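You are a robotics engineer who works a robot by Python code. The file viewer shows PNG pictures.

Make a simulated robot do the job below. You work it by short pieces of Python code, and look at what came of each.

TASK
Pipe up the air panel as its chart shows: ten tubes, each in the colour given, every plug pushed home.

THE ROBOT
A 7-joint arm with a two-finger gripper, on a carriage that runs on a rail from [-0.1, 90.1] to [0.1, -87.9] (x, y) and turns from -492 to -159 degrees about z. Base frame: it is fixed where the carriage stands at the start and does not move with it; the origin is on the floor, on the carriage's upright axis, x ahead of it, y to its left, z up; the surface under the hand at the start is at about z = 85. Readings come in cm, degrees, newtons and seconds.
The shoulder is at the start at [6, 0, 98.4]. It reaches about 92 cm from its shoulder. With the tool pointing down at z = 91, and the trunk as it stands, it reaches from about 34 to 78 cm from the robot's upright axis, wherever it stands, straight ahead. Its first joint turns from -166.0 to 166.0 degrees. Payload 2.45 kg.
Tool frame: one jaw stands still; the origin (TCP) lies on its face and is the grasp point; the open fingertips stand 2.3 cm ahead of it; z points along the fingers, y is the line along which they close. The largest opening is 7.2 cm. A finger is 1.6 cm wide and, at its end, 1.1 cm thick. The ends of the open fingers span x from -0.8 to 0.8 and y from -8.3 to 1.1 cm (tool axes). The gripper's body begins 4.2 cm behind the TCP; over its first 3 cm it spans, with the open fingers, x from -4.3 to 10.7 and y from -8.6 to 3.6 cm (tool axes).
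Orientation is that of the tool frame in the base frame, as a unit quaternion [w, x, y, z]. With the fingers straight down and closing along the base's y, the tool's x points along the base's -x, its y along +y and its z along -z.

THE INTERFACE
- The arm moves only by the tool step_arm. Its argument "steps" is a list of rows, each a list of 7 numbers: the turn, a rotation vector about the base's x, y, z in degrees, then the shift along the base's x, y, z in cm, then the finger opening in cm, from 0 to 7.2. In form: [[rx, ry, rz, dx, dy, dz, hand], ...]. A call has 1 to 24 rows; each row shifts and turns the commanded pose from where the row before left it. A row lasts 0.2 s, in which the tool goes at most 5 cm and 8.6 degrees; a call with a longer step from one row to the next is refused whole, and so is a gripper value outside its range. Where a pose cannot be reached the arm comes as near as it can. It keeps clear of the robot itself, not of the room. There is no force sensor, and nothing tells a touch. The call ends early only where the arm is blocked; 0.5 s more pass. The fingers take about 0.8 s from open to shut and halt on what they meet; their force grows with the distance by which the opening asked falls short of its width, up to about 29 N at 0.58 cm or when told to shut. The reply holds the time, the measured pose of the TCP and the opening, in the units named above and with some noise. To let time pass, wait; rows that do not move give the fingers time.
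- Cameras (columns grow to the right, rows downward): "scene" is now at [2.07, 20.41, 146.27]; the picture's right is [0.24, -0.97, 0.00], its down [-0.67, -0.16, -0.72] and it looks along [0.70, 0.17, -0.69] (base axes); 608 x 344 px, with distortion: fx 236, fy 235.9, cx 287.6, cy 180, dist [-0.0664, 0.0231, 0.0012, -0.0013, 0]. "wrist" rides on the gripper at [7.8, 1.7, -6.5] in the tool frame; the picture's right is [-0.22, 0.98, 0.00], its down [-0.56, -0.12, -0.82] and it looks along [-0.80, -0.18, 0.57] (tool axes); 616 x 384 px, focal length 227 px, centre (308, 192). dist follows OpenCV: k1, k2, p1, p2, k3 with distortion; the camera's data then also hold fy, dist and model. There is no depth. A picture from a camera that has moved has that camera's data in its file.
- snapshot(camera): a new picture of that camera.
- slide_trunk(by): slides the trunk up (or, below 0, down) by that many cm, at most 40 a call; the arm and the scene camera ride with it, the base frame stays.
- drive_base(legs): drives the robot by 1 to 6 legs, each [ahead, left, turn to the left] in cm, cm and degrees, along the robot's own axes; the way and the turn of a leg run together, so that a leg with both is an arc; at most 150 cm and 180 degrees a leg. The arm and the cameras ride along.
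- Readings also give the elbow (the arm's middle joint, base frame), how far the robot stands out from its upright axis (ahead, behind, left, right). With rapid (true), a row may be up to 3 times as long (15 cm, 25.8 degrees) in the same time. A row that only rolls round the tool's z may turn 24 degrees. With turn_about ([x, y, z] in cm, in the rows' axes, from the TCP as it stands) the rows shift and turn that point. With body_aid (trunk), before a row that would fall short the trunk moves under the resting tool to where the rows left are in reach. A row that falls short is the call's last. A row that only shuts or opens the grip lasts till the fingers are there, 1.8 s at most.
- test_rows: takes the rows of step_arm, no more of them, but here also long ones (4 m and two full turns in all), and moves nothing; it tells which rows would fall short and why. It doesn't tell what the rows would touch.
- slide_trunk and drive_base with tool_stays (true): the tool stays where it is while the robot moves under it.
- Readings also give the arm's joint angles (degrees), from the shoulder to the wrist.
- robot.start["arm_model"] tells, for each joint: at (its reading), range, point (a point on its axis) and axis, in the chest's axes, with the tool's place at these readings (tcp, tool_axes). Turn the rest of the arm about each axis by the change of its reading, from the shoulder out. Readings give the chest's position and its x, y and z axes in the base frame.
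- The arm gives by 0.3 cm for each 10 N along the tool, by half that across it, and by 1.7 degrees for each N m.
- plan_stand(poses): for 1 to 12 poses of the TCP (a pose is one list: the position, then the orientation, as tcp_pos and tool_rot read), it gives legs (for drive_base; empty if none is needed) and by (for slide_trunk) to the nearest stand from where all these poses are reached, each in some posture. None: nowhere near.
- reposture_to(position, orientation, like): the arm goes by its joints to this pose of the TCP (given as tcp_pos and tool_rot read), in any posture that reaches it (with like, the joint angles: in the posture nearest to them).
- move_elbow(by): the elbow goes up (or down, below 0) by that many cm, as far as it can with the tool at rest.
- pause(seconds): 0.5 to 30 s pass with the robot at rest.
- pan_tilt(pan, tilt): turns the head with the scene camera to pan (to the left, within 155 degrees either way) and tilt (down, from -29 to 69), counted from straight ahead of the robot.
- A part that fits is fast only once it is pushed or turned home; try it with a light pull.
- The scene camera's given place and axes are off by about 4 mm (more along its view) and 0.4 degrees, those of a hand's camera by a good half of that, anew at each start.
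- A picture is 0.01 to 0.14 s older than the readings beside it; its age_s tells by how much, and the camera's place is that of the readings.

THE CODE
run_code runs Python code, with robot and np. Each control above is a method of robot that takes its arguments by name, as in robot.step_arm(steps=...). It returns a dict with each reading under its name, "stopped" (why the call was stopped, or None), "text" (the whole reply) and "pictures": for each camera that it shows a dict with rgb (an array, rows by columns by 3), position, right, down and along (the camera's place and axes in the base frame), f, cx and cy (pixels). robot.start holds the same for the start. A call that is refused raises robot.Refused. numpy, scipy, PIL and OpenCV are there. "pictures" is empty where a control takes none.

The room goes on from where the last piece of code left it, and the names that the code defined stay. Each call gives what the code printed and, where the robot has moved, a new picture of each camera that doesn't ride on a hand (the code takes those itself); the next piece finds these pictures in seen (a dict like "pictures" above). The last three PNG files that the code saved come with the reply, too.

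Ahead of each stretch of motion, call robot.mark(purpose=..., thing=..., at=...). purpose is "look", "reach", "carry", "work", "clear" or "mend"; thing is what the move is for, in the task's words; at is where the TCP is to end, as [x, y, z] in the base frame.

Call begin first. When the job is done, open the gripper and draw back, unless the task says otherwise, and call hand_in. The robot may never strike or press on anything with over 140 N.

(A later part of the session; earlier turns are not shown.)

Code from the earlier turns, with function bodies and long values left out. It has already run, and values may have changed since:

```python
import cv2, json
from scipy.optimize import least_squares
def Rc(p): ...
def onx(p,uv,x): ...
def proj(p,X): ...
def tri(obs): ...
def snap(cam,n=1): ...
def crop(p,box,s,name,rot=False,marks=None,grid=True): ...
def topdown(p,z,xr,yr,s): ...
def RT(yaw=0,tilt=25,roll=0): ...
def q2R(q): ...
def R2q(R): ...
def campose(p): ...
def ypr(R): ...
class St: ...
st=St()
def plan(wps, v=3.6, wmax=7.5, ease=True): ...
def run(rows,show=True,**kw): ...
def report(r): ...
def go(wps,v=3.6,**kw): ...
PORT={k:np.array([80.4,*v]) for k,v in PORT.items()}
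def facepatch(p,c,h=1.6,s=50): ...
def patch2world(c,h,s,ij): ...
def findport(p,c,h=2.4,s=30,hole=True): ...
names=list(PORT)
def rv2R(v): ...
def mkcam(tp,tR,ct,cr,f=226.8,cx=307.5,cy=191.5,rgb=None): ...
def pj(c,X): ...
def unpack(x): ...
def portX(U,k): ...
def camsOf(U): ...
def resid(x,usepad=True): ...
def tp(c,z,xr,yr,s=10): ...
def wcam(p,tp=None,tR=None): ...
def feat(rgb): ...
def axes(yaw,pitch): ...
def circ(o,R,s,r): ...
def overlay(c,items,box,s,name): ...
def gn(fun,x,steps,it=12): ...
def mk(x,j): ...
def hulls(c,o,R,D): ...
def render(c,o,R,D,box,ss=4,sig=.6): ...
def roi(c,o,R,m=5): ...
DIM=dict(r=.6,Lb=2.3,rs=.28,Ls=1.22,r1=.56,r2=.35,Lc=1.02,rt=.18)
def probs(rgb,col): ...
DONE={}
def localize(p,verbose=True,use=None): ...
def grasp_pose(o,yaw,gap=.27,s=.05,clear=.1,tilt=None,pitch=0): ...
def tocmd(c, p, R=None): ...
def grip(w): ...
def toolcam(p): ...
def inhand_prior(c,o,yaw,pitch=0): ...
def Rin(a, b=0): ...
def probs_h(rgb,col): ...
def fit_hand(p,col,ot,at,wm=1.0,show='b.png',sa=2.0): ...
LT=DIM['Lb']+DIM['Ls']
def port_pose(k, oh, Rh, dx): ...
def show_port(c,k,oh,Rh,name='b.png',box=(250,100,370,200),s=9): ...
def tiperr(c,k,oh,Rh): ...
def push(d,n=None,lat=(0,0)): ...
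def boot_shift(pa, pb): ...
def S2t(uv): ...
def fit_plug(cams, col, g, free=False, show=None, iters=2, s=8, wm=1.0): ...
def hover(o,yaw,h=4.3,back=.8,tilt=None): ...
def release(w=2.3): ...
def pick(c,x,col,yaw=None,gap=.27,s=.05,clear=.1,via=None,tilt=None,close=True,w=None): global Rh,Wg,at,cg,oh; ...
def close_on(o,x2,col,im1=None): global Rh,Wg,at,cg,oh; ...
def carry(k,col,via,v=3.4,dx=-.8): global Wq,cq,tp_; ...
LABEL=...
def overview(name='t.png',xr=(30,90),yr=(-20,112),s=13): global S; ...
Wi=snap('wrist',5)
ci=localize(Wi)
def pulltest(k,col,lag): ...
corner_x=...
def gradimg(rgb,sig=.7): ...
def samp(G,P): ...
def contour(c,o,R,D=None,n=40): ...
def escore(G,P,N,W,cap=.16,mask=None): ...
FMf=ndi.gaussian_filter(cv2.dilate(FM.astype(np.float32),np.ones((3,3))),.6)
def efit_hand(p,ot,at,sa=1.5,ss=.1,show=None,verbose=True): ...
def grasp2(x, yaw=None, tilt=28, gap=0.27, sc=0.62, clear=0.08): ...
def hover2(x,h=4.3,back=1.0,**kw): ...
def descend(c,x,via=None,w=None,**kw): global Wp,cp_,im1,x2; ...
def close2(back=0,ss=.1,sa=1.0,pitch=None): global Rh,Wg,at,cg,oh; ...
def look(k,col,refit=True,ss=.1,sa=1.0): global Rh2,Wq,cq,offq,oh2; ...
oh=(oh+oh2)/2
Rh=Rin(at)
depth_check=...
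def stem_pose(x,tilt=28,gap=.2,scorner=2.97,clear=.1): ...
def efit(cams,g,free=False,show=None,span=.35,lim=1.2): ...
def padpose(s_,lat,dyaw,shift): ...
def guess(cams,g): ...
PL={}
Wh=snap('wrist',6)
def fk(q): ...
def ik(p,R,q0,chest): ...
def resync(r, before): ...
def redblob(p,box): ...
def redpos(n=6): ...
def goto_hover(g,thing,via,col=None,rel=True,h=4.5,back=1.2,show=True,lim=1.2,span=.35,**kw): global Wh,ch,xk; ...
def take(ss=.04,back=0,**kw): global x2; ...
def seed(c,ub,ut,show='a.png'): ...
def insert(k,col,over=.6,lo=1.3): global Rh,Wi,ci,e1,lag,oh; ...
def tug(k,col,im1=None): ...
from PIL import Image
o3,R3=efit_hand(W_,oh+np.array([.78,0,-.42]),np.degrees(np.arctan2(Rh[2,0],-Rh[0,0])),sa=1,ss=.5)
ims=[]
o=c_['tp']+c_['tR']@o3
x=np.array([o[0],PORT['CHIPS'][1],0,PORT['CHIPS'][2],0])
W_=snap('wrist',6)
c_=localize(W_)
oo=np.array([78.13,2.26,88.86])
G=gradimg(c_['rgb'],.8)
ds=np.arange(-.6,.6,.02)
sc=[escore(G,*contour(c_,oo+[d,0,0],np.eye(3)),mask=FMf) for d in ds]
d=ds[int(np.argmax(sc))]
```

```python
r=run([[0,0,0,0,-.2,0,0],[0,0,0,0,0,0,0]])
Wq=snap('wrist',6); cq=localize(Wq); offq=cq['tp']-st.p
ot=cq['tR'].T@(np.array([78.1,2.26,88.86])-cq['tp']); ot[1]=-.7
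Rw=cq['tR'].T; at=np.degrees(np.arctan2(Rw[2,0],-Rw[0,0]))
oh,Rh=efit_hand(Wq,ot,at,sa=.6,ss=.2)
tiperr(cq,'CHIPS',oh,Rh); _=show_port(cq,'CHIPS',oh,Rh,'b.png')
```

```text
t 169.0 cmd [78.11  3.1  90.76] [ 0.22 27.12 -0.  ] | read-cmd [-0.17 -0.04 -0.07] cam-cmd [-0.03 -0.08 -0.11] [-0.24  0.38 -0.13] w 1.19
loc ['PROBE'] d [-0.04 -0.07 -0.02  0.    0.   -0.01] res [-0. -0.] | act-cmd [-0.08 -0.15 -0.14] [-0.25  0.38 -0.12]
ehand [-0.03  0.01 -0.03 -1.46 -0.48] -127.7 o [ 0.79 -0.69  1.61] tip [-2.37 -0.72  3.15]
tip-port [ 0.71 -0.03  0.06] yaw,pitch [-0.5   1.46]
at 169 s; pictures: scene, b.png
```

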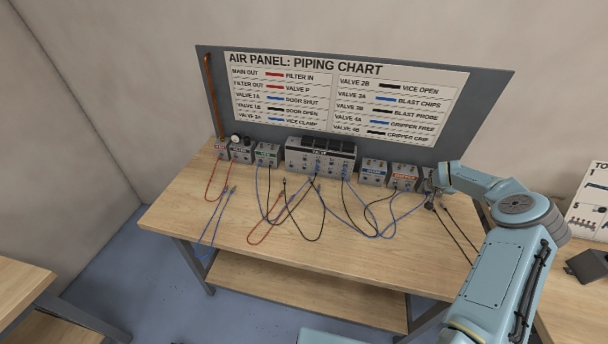

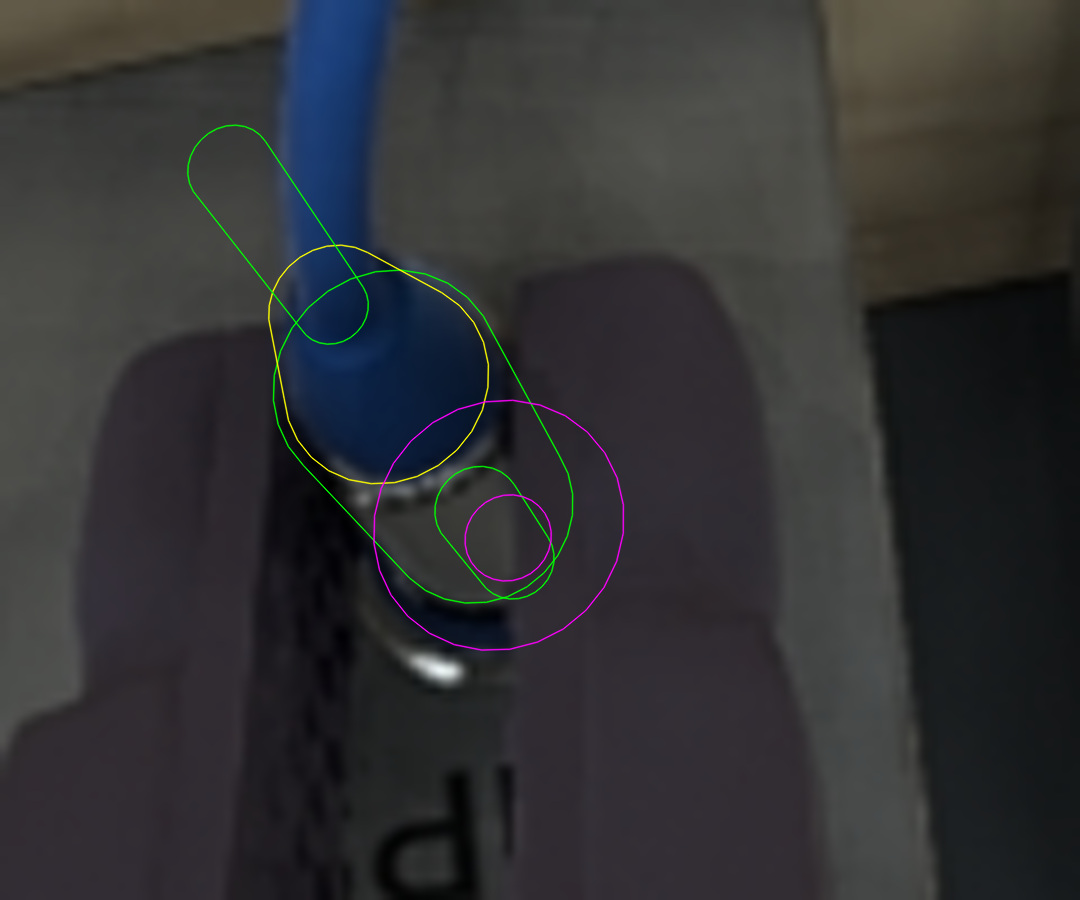

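```python
def insert(k,col,over=.6,lo=1.3):
    global oh,Rh,Wi,ci,lag,e1
    e=tiperr(cq,k,oh,Rh)
    if np.hypot(e[1],e[2])>.45: print('too far off'); return False
    home=cq['tp']+[1.5-e[0],-e[1],-e[2]]
    if k[0] in '1234P' and k!='PROBE': assert corner_x(home,cq['tR'])<80.9, corner_x(home,cq['tR'])
    robot.mark(purpose='work',thing=f'{col} tube plug into {LABEL[k]}',at=home.round(1).tolist())
    tot=1.5-e[0]+over; d0=max(.2,-e[0]-.35)
    n=int(np.ceil((tot-d0)/.5))
    run([[0,0,0,d0,-e[1],-e[2],st.w]]+[[0,0,0,(tot-d0)/n,0,0,st.w]]*n,show=False)
    for rep in range(2):
        Wi=snap('wrist',5); ci=localize(Wi,False); e1=tiperr(ci,k,oh,Rh)
        lag=(st.p+offq-ci['tp'])[0]; dt=(ypr(ci['tR'])-ypr(cq['tR']))[1]
        o3,R3=efit_hand(Wi,oh,np.degrees(np.arctan2(Rh[2,0],-Rh[0,0])),sa=1,ss=.3)
        slip=-(o3-oh)@Rh[:,0]
        print('lag',round(lag,2),'tilt change',round(dt,2),'slip',round(slip,2),'n ports',len(ci['ob']))
        if lag>.45 or rep or slip>.25: break
        run([[0,0,0,.62-lag,0,0,st.w]],show=False)
    im1=show_port(ci,k,oh,Rh,None,box=(255,105,345,195),s=6)
    if not(lo<e1[0]<1.85 and lag>.4 and dt<0 and slip<.25):
        Image.fromarray(im1).save('i.png'); print('CHECK'); return False
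    return tug(k,col,im1)
print(insert('CHIPS','blue'))
```

```text
tip-port [ 0.71 -0.03  0.06] yaw,pitch [-0.5   1.46]
tip-port [ 1.23 -0.1   0.06] yaw,pitch [-0.73  0.12]
ehand [ 0.06 -0.02 -0.03 -0.99 -0.19] -137.3 o [ 0.75 -0.71  1.67] tip [-2.44 -0.72  3.16]
lag 0.82 tilt change -1.33 slip -0.06 n ports 1
CHECK
False
at 170 s; pictures: scene, i.png
```

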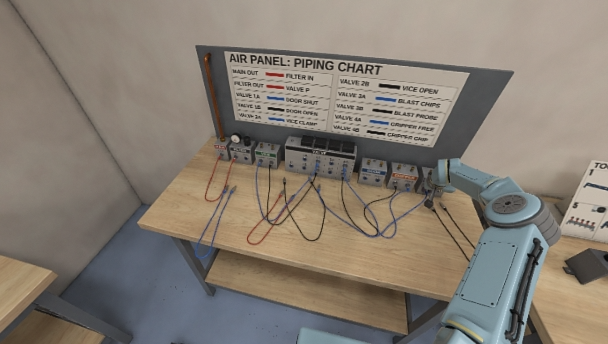

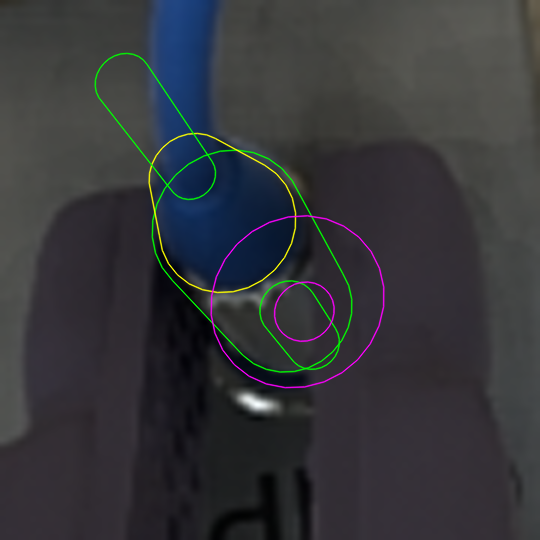

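```python
W_=snap('wrist',10); c_=localize(W_)
depth_check(c_,['CHIPS','FREE','GRIP'])
```

```text
loc ['PROBE'] d [-0.06 -0.05 -0.1   0.01  0.   -0.01] res [-0. -0.] | act-cmd [-0.9  -0.25  0.01] [-0.46 -0.96 -0.03]
CHIPS depth vs home -0.22
FREE depth vs home 0.12
GRIP depth vs home 0.24
at 170 s; pictures: d.png
```

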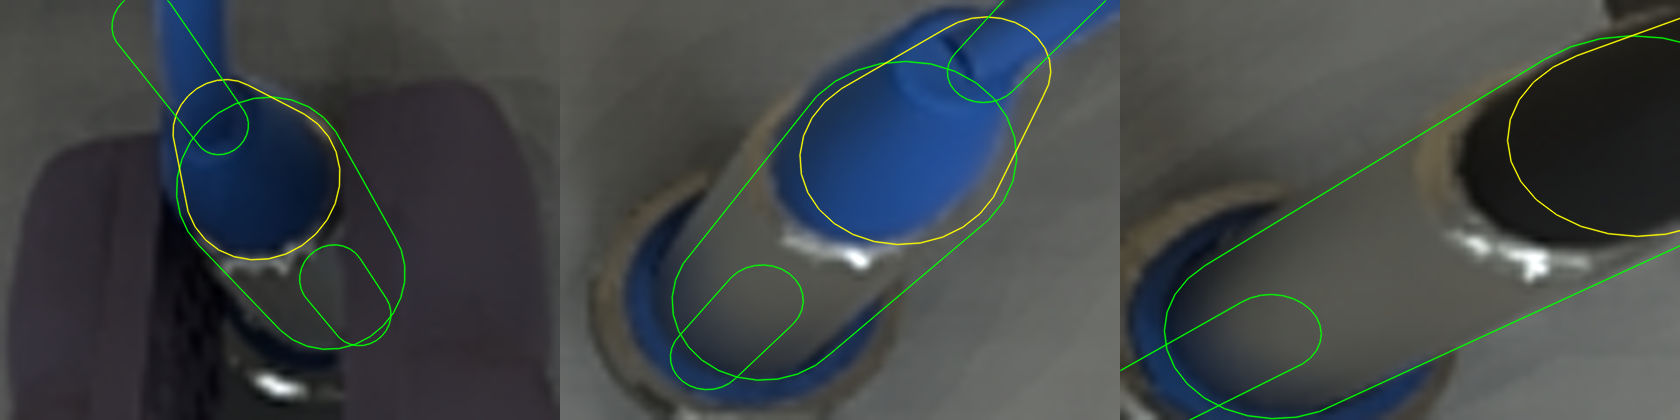

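```python
import scipy.ndimage as ndi
def ringpts(c,k,occ=None,r0=.85):
    X=PORT[k]; out=[]
    im=c['rgb'].astype(np.float32); bl=(im[...,2]-im[...,0])/(im.sum(-1)/3+15)
    rs=np.arange(.55,1.15,.01)
    for a in np.radians(np.arange(0,360,8)):
        u=np.array([0,np.cos(a),np.sin(a)]); uv=pj(c,X+rs[:,None]*u)
        if uv[:,0].min()<2 or uv[:,0].max()>613 or uv[:,1].min()<2 or uv[:,1].max()>381: continue
        if occ is not None and occ[uv[18:,1].round().astype(int),uv[18:,0].round().astype(int)].any(): continue
        v=ndi.map_coordinates(bl,[uv[:,1],uv[:,0]],order=1)
        hi=v[8:35].max(); lo=v[45:].min()
        if hi-lo<.3 or lo>.12: continue
        i=8+int(v[8:35].argmax()); th=(hi+lo)/2
        j=i+np.argmax(v[i:]<th)
        if j<=i: continue
        t=(v[j-1]-th)/(v[j-1]-v[j]); out.append(uv[j-1]*(1-t)+uv[j]*t)
    return np.array(out).reshape(-1,2)
def loc2(p,plugged=None,verbose=True,show=None,hand=None):
    tp0,tR0=campose(p); c=localize(p,False); plugged=list(DONE) if plugged is None else plugged
    for it in range(2):
        occ=np.zeros((384,616),np.uint8)
        items=[(PORT[k]+[1.5-LT,0,0],np.eye(3)) for k in plugged]
        if hand is not None: items.append((c['tp']+c['tR']@hand[0],c['tR']@hand[1]))
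        for o,R in items:
            if (o-c['position'])@c['along']<3: continue
            for n,h in hulls(c,o,R,dict(DIM,Lb=2.0,Ls=.01)).items():
                if np.abs(h).max()<5000: cv2.fillConvexPoly(occ,cv2.convexHull(h.round().astype(np.int32)),1)
        occ=cv2.dilate(occ,np.ones((3,3),np.uint8))>0
        occ|=(FMf<.5) if FMf[20,20]>.5 else (FMf>.5)
        ob={}
        for k in names:
            d=PORT[k]-c['position']
            if d@c['along']<4 or d[0]/np.linalg.norm(d)<.5: continue
            P=ringpts(c,k,occ)
            if len(P)>=10: ob[k]=P
        def res(x):
            cc=wcam(p,tp0+x[:3],rv2R(x[3:6])@tR0); out=[]
            for k,P in ob.items():
                q=np.c_[(P[:,0]-cc['cx'])/cc['f'],(P[:,1]-cc['cy'])/cc['f'],np.ones(len(P))]@Rc(cc).T
                Xw=cc['position']+q*((PORT[k][0]-cc['position'][0])/q[:,0])[:,None]
                out.append((np.linalg.norm((Xw-PORT[k])[:,1:],axis=1)-.85-x[6])/.05)
            return np.r_[np.concatenate(out+[np.zeros(0)]),x[:3]/.12,x[3:6]/.08,x[6]/.02]
        s=least_squares(res,np.zeros(7),loss='soft_l1')
        c=wcam(p,tp0+s.x[:3],rv2R(s.x[3:6])@tR0)
    c['ob']=[(k,None) for k in ob]
    if verbose: print('loc2',{k:len(v) for k,v in ob.items()},'d',s.x,'rms',np.sqrt(np.mean(s.fun[:-7]**2))*.05 if ob else None,'| act-cmd',c['tp']-st.p)
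    if show:
        im=cv2.resize(c['rgb'][:260],None,fx=3,fy=3,interpolation=cv2.INTER_CUBIC)
        for k,P in ob.items():
            for q in P: cv2.circle(im,tuple(((q+.5)*3).astype(int)),1,(0,255,0),-1)
        Image.fromarray(im).save(show)
    return c
print(FMf.shape,FMf[20,20],FMf[200,330],FMf.dtype)
c2=loc2(W_,show='a.png',hand=(oh,Rh)); tiperr(c2,'CHIPS',oh,Rh); depth_check(c2,['CHIPS','FREE','GRIP'])
c3=loc2(Wq,hand=(oh,Rh)); tiperr(c3,'CHIPS',oh,Rh); depth_check(c3,['CHIPS','FREE','GRIP'],'d2.png')
```

```text
(384, 616) 0.0 1.0 float32
loc2 {'GRIP': 24, 'FREE': 21, 'PROBE': 45} d [-0.23  0.04 -0.07 -0.09  0.   -0.09 -0.01] rms 0.019204744136559173 | act-cmd [-1.07 -0.16  0.04]
tip-port [ 1.06 -0.03  0.1 ] yaw,pitch [-0.81  0.13]
CHIPS depth vs home -0.24
FREE depth vs home -0.12
GRIP depth vs home 0.02
loc2 {'GRIP': 24, 'FREE': 20, 'PROBE': 45} d [-0.21  0.01  0.01 -0.08  0.   -0.14 -0.01] rms 0.02030849560009189 | act-cmd [-1.63 -0.11 -0.04]
tip-port [0.54 0.03 0.1 ] yaw,pitch [-0.63  1.46]
CHIPS depth vs home -0.6
FREE depth vs home -0.12
GRIP depth vs home 0.0
at 170 s; pictures: a.png, d.png, d2.png
```

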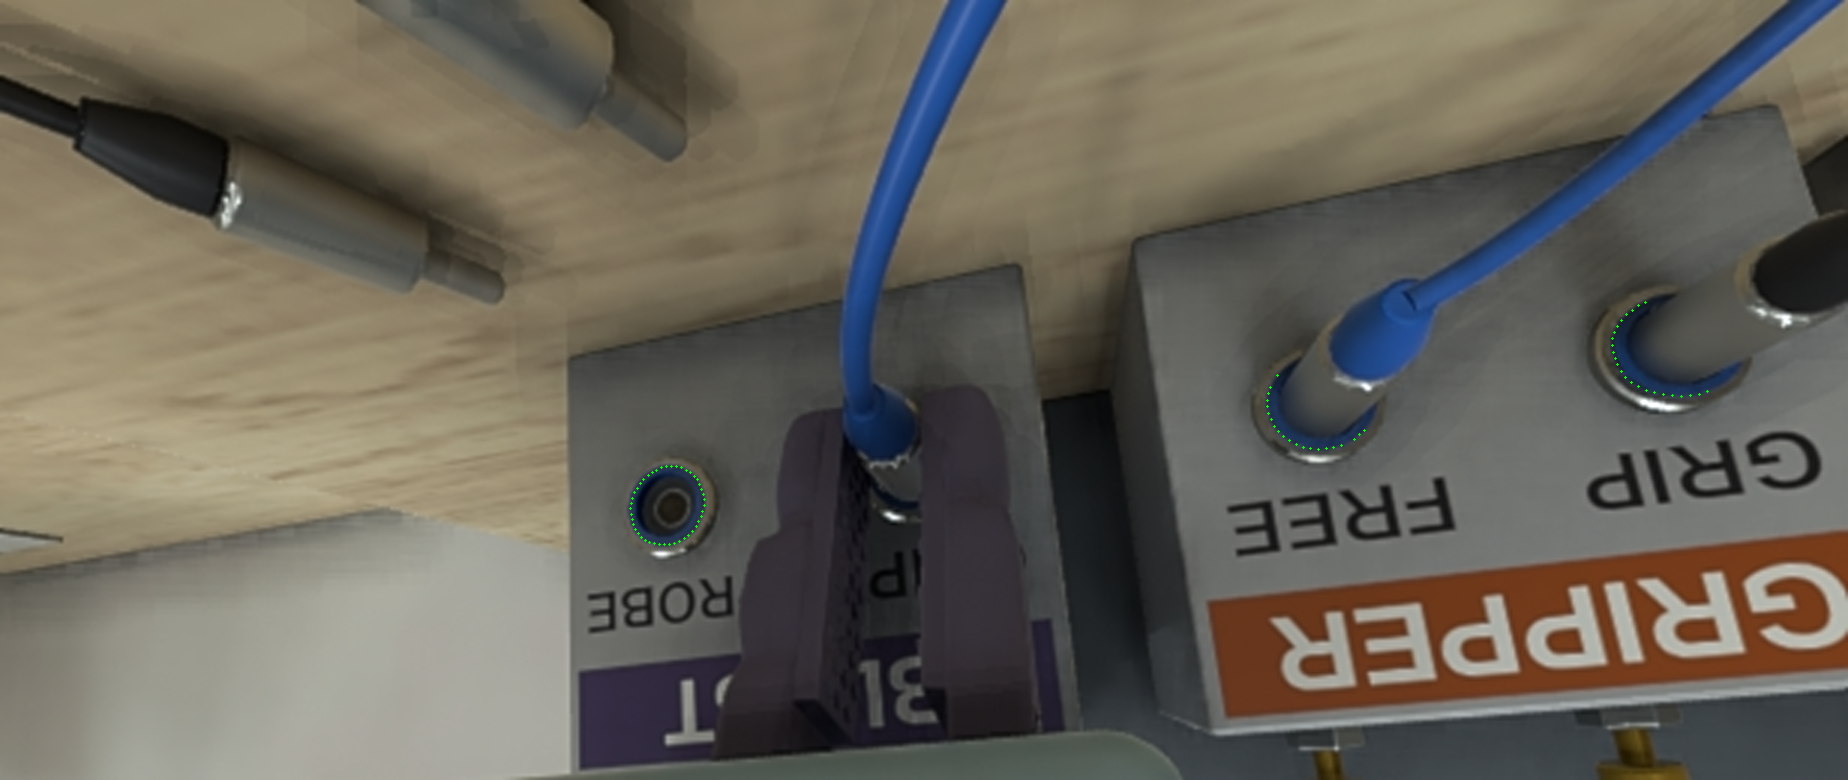

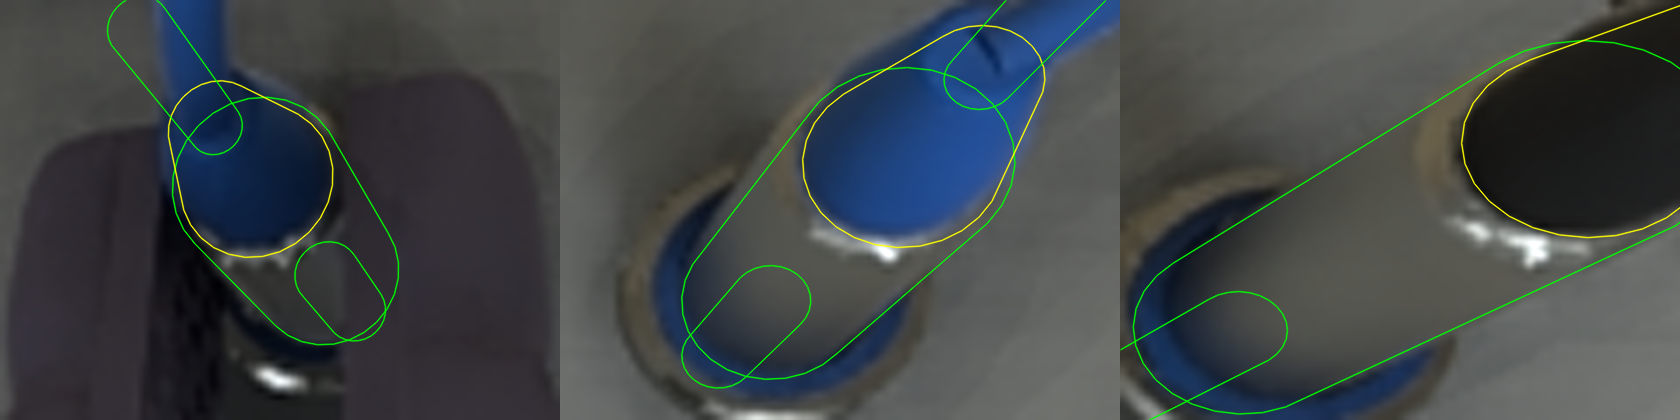

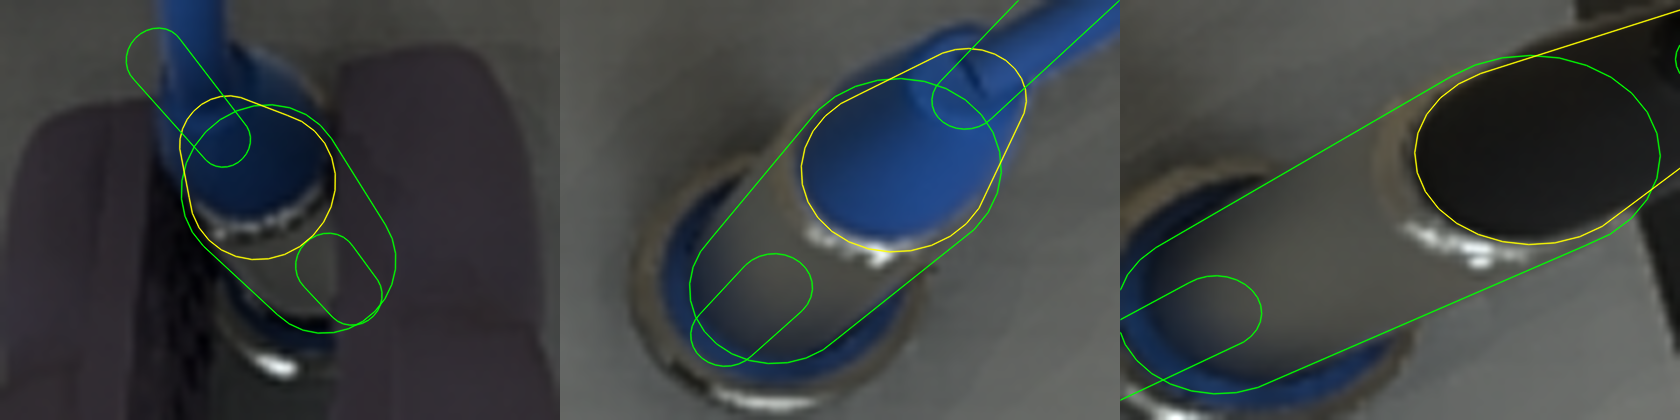

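```python
def closeup(c,k,s=16,half=22,dep=(1.22,),gam=.6,draw=True):
    m=pj(c,PORT[k])[0].astype(int); box=(m[0]-half,m[1]-half-6,m[0]+half,m[1]+half-6)
    im=overlay(c,[],box,s,None); im=(255*(im/255.)**gam).astype(np.uint8)
    if draw:
        for dx,rr,colr in [(0,.85,(255,0,255))]+[(d-1.22,.62,(0,255,0)) for d in dep]:
            q=((pj(c,circ(PORT[k],np.eye(3),dx,rr))-[box[0],box[1]]+.5)*s-.5)*16
            cv2.polylines(im,[q.round().astype(np.int32)],True,colr,1,cv2.LINE_AA,4)
    return im
Image.fromarray(np.vstack([np.hstack([closeup(c3,'CHIPS',12,dep=(.54,1.22)),closeup(c2,'CHIPS',12),closeup(c2,'FREE',12)]),np.hstack([closeup(c3,'CHIPS',12,draw=False),closeup(c2,'CHIPS',12,draw=False),closeup(c2,'FREE',12,draw=False)])])).save('d.png')
```

```text
at 170 s; pictures: d.png
```

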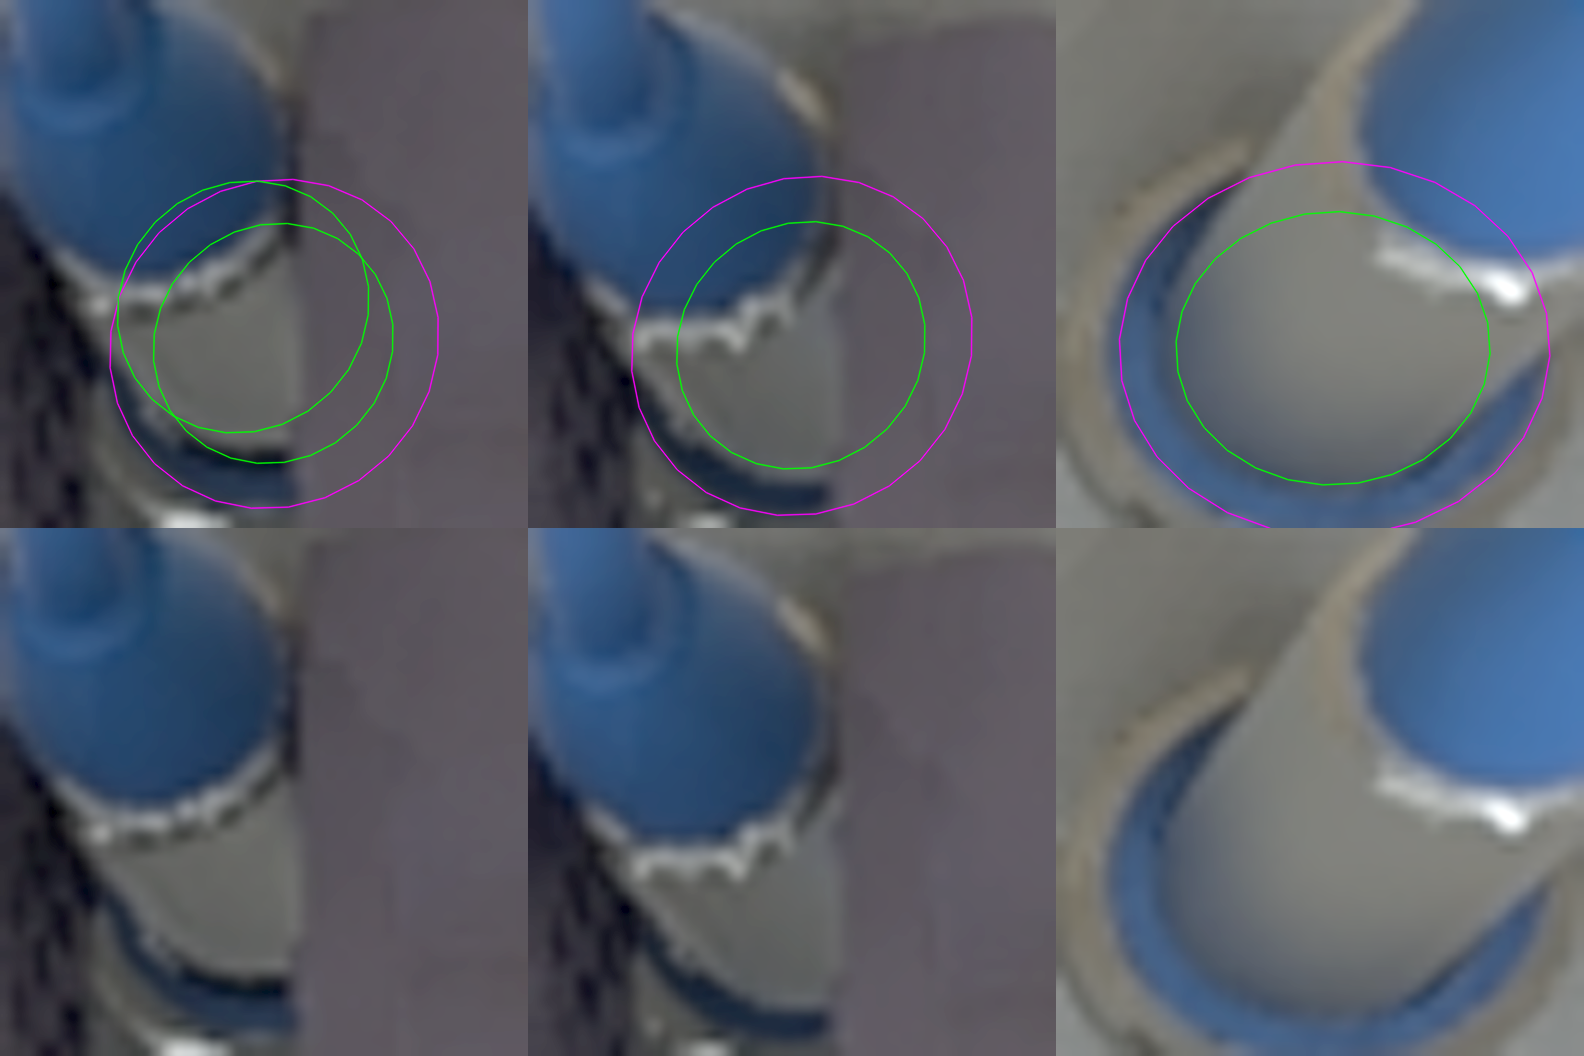

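```python
print(tug('CHIPS','blue'))
W_=snap('wrist',8); c2=loc2(W_,plugged=[k for k in DONE if k!='CHIPS'],hand=(oh,Rh)); tiperr(c2,'CHIPS',oh,Rh); depth_check(c2,['CHIPS','FREE','GRIP'])
print(PL['K4a'],PL['K4b'])
for n in ['K4a','K4b']:
    x=efit([c2],PL[n][:3],lim=1.2,span=.35); print(n,x)
overview('t.png',(38,84),(-20,70),14)
```

```text
tip-port [ 1.1  -0.03  0.09] yaw,pitch [-0.4   1.35]
CAME BACK
False
loc2 {'GRIP': 21, 'FREE': 21, 'PROBE': 45} d [-0.1  -0.06 -0.   -0.01  0.   -0.21 -0.  ] rms 0.017289116350712102 | act-cmd [-0.05 -0.16 -0.03]
tip-port [ 1.04 -0.02  0.1 ] yaw,pitch [-0.6   1.35]
CHIPS depth vs home -0.42
FREE depth vs home -0.12
GRIP depth vs home 0.02
[72.66 -1.03 23.56 85.48  0.  ] [74.64 -5.64 23.23 85.48  0.  ]
efit [72.6  -0.99 24.59 85.48  0.  ] -244.6
K4a [72.6  -0.99 24.59 85.48  0.  ]
efit [74.58 -5.62 19.19 85.48  0.  ] -300.4
K4b [74.58 -5.62 19.19 85.48  0.  ]
at 171 s; pictures: scene, i.png, d.png, t.png
```

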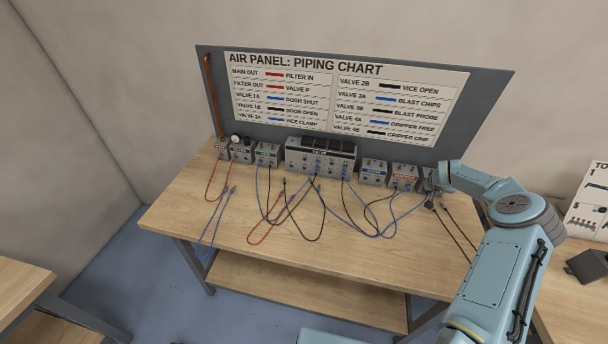

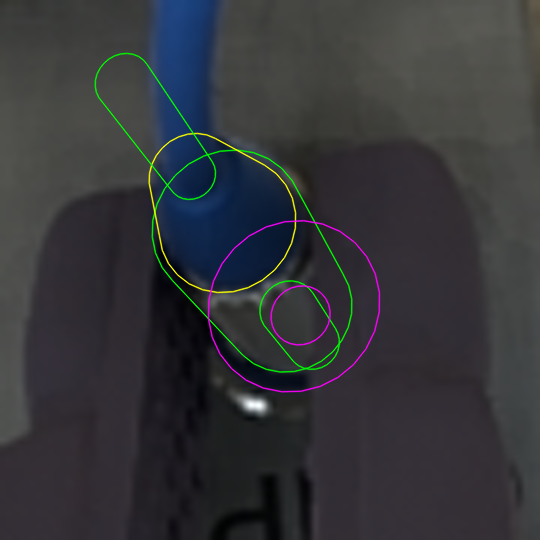

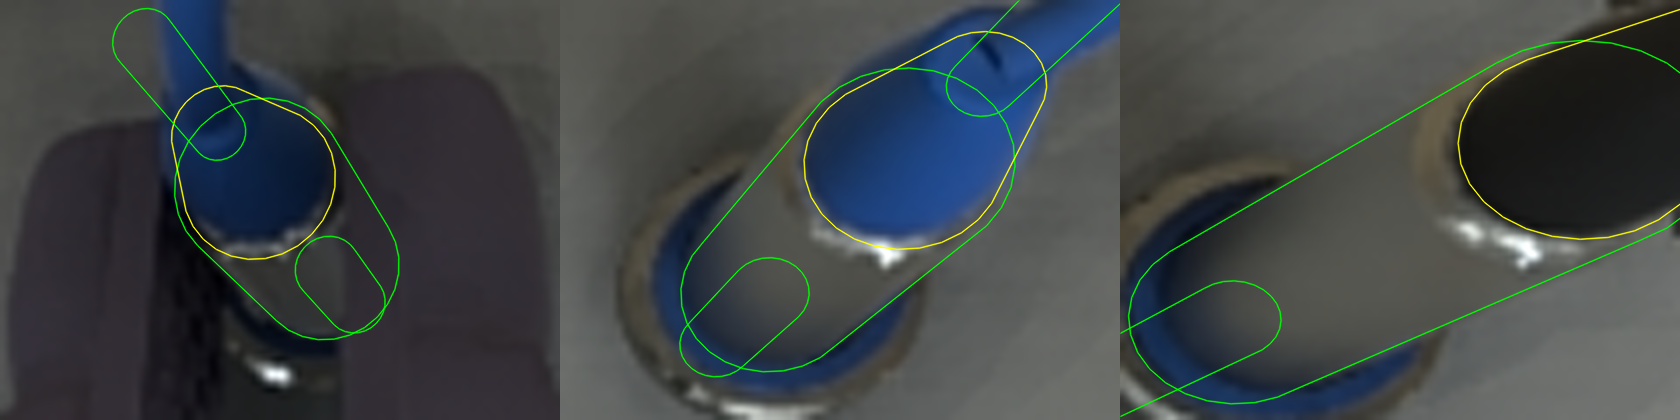

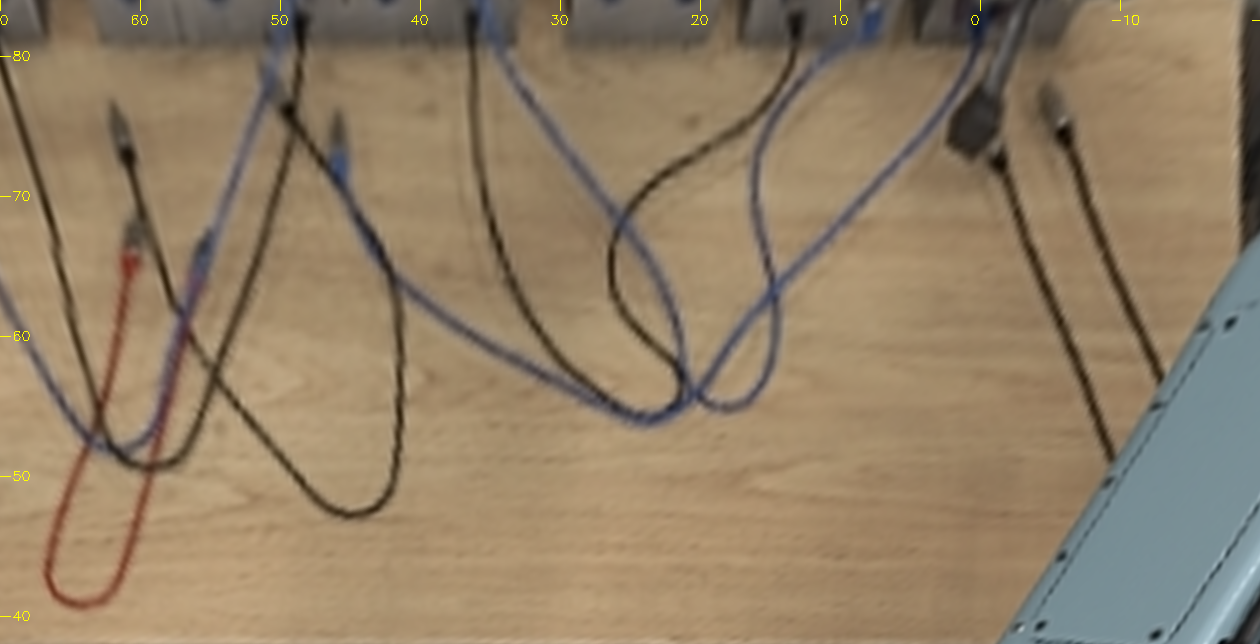

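```python
wrel=release()
W_=snap('wrist',10); c2=loc2(W_,plugged=list(DONE)+['CHIPS']); depth_check(c2,['CHIPS','FREE','GRIP'])
Image.fromarray(np.vstack([np.hstack([closeup(c2,'CHIPS',14),closeup(c2,'FREE',14)]),np.hstack([closeup(c2,'CHIPS',14,draw=False),closeup(c2,'FREE',14,draw=False)])])).save('d2.png')
```

```text
loc2 {'GRIP': 26, 'FREE': 21, 'PROBE': 45} d [-0.21  0.03 -0.01 -0.07  0.   -0.16 -0.01] rms 0.020235393071021988 | act-cmd [-0.17 -0.09 -0.15]
CHIPS depth vs home -0.48
FREE depth vs home -0.08
GRIP depth vs home 0.02
at 172 s; pictures: scene, d.png, d2.png
```

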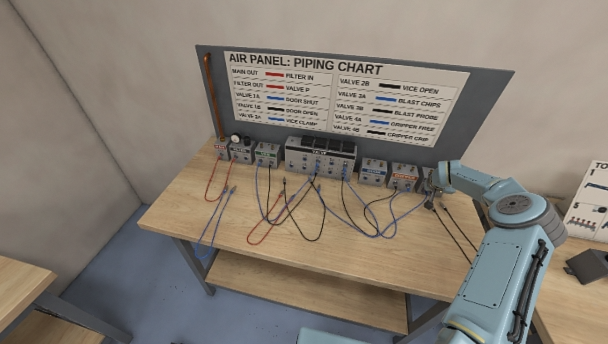

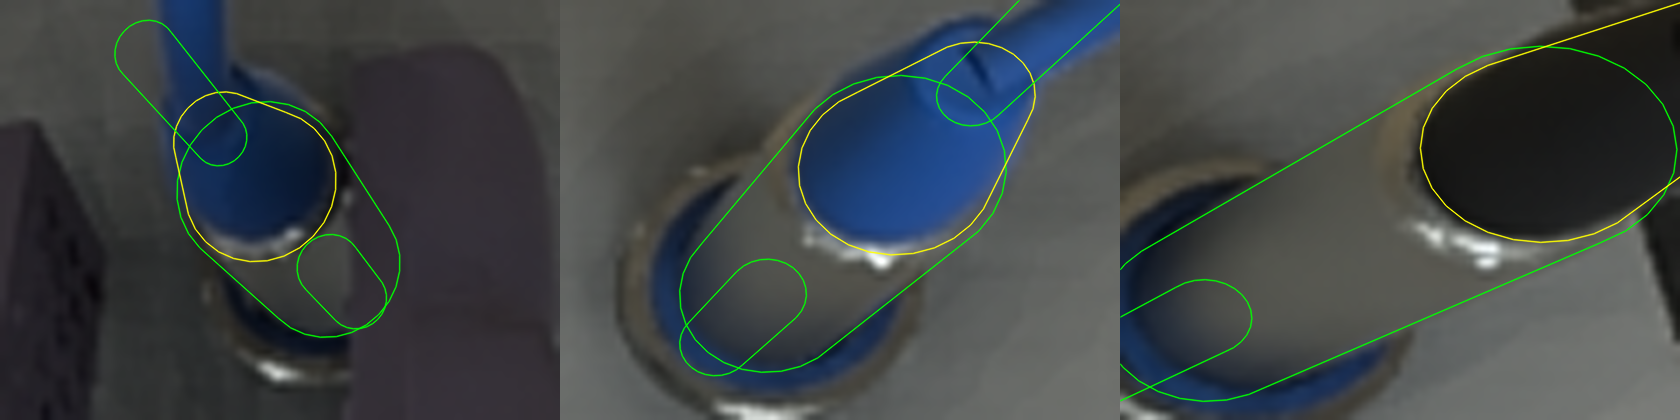

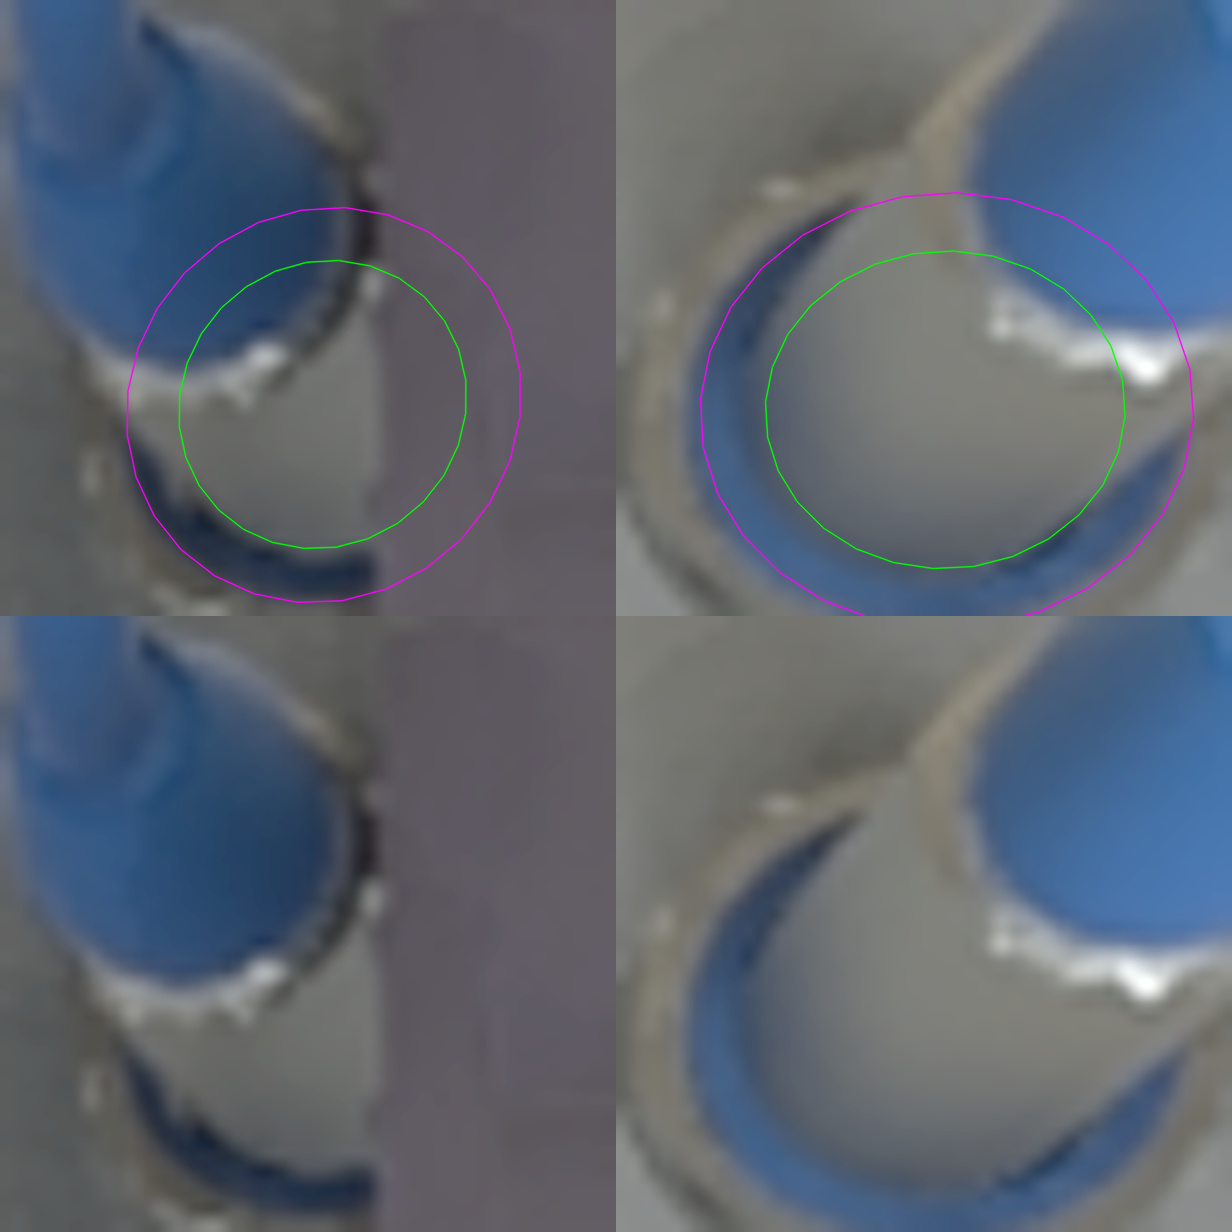

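```python
DONE['CHIPS']='blue'
g=[72.62,-1.0,24.0]
hp,hR=hover2(g,h=4.5,back=1.2); print(hp)
goto_hover(g,'black tube plug for VALVE 3B',via=[(p_,R_) for p_,R_,_ in wrel],rel=False)
c2=loc2(Wh); depth_check(c2,['CHIPS','FREE','GRIP'])
```

```text
[71.11 -0.67 91.84]
t 173.8 cmd [71.11 -0.62 91.98] [24. 28. -0.] | read-cmd [-0.23  0.01 -0.05] cam-cmd [ 0.04 -0.02 -0.24] [-0.03  0.02  0.07] w 2.24
loc ['SHUT'] d [ 0.04 -0.03 -0.   -0.   -0.   -0.02] res [-0.  0.] | act-cmd [ 0.07 -0.05 -0.24] [-0.05  0.02  0.07]
efit [72.7  -0.81 22.71 85.48  0.  ] -154.0
loc2 {'DOPEN': 45, 'SHUT': 45} d [ 0.01  0.01  0.02 -0.02 -0.01 -0.01 -0.02] rms 0.014633390579352893 | act-cmd [ 0.05 -0.   -0.22]
CHIPS depth vs home 0.28
FREE depth vs home -0.38
GRIP depth vs home 0.0
at 174 s; pictures: scene, a.png, d.png
```

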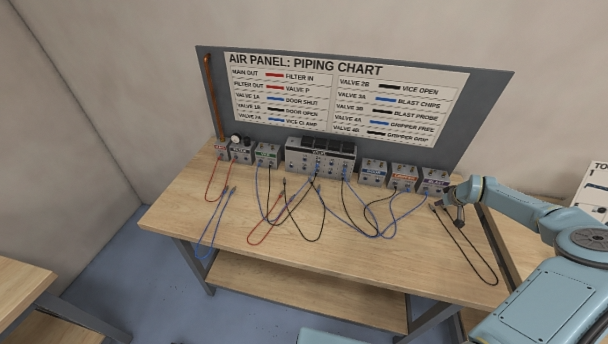

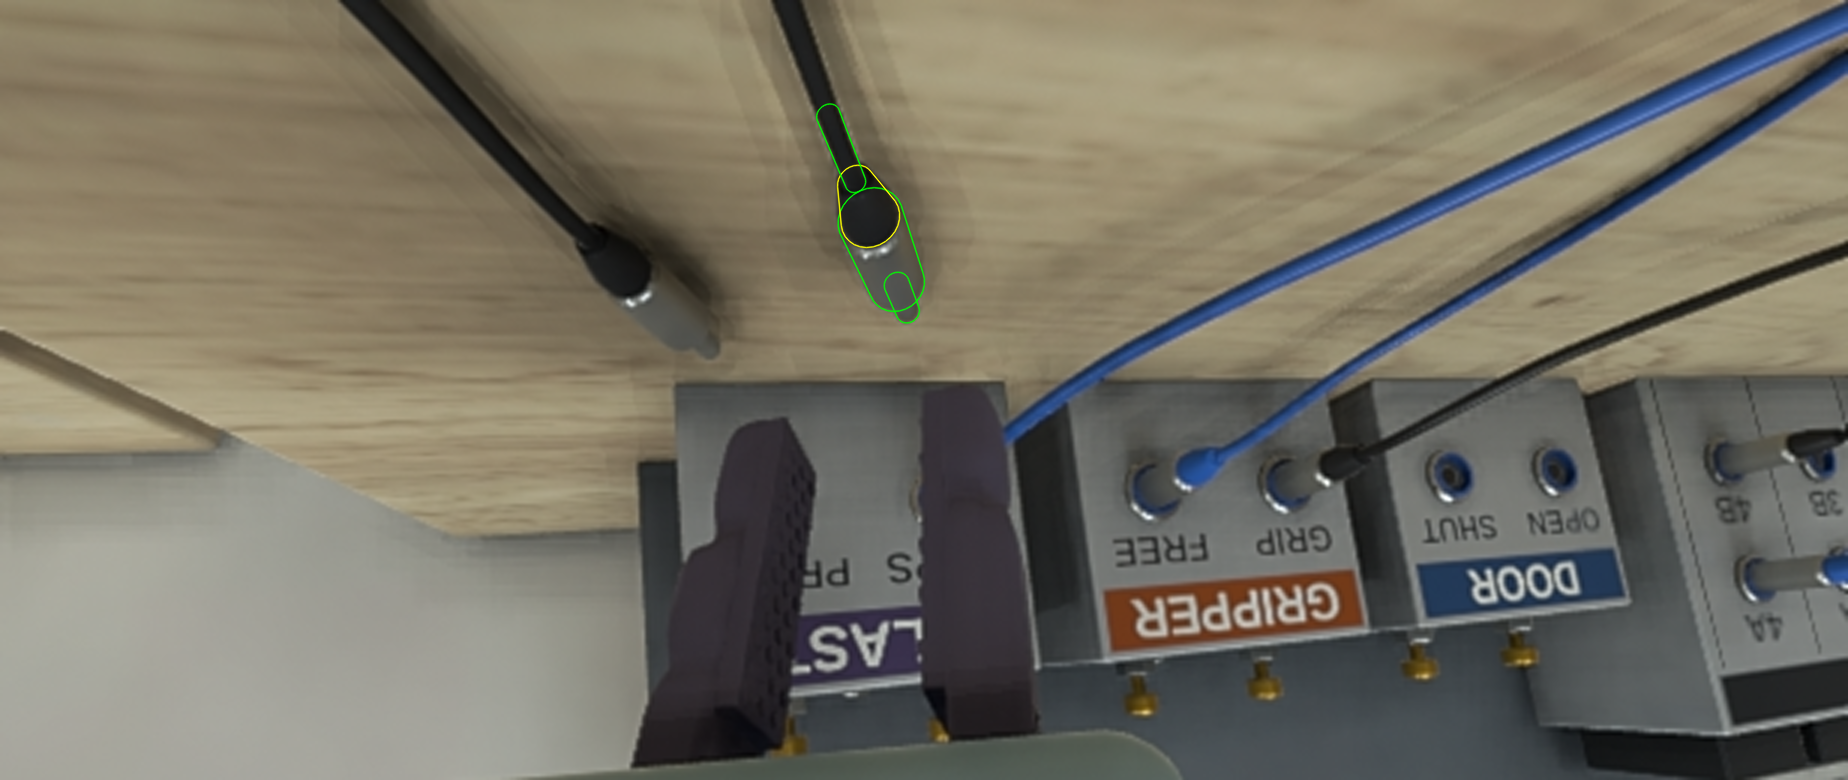

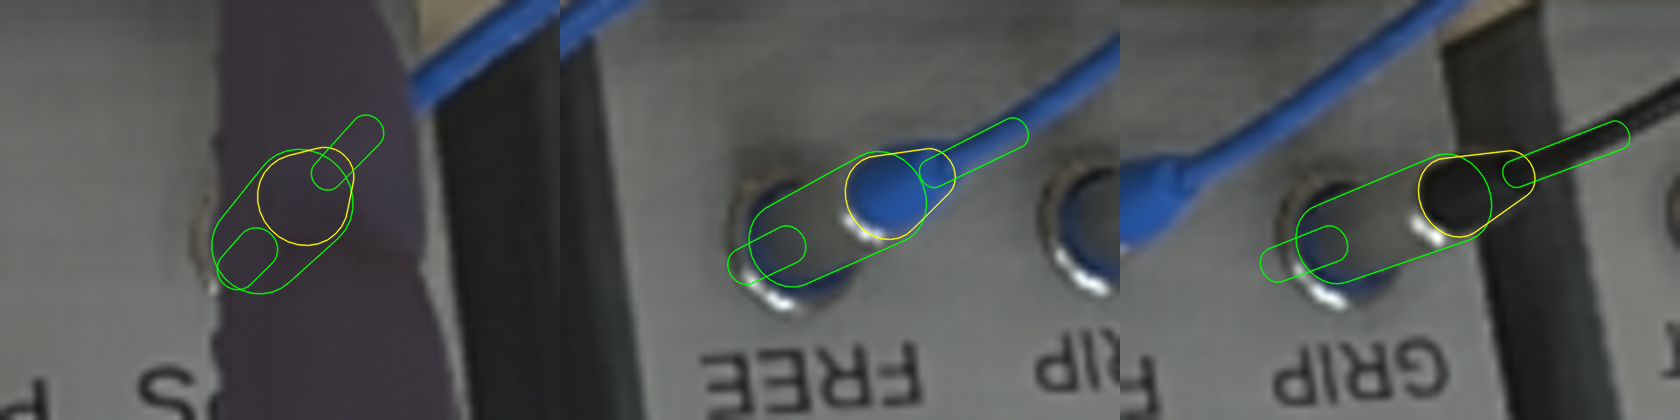

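```python
print(take())
c2=loc2(Wg,hand=(oh,Rh)); depth_check(c2,['CHIPS','FREE','GRIP'])
```

```text
grasp [72.3   0.02 87.34] body corner x 76.92
efit [72.71 -0.82 22.7  85.46  0.39] -262.6
before closing: plug in tool [ 0.81 -0.92  1.74] finger corner over table 0.12
t 175.9 cmd [72.23  0.06 87.58] [22.76 27.98 -0.07] | read-cmd [-0.17 -0.07 -0.14] cam-cmd [ 0.04 -0.09 -0.2 ] [-0.08  0.08  0.11] w 1.12
ehand [-0.02 -0.01  0.02 -0.97 -0.35] -95.9 o [ 0.82 -0.71  1.7 ] tip [-2.31 -0.73  3.3 ]
True
loc2 {'DOPEN': 45, 'SHUT': 31} d [ 0.02  0.03 -0.03  0.   -0.   -0.03 -0.01] rms 0.011235943766729088 | act-cmd [ 0.06 -0.06 -0.23]
CHIPS depth vs home -0.6
FREE depth vs home -0.28
GRIP depth vs home 0.02
at 176 s; pictures: scene, g.png, d.png
```

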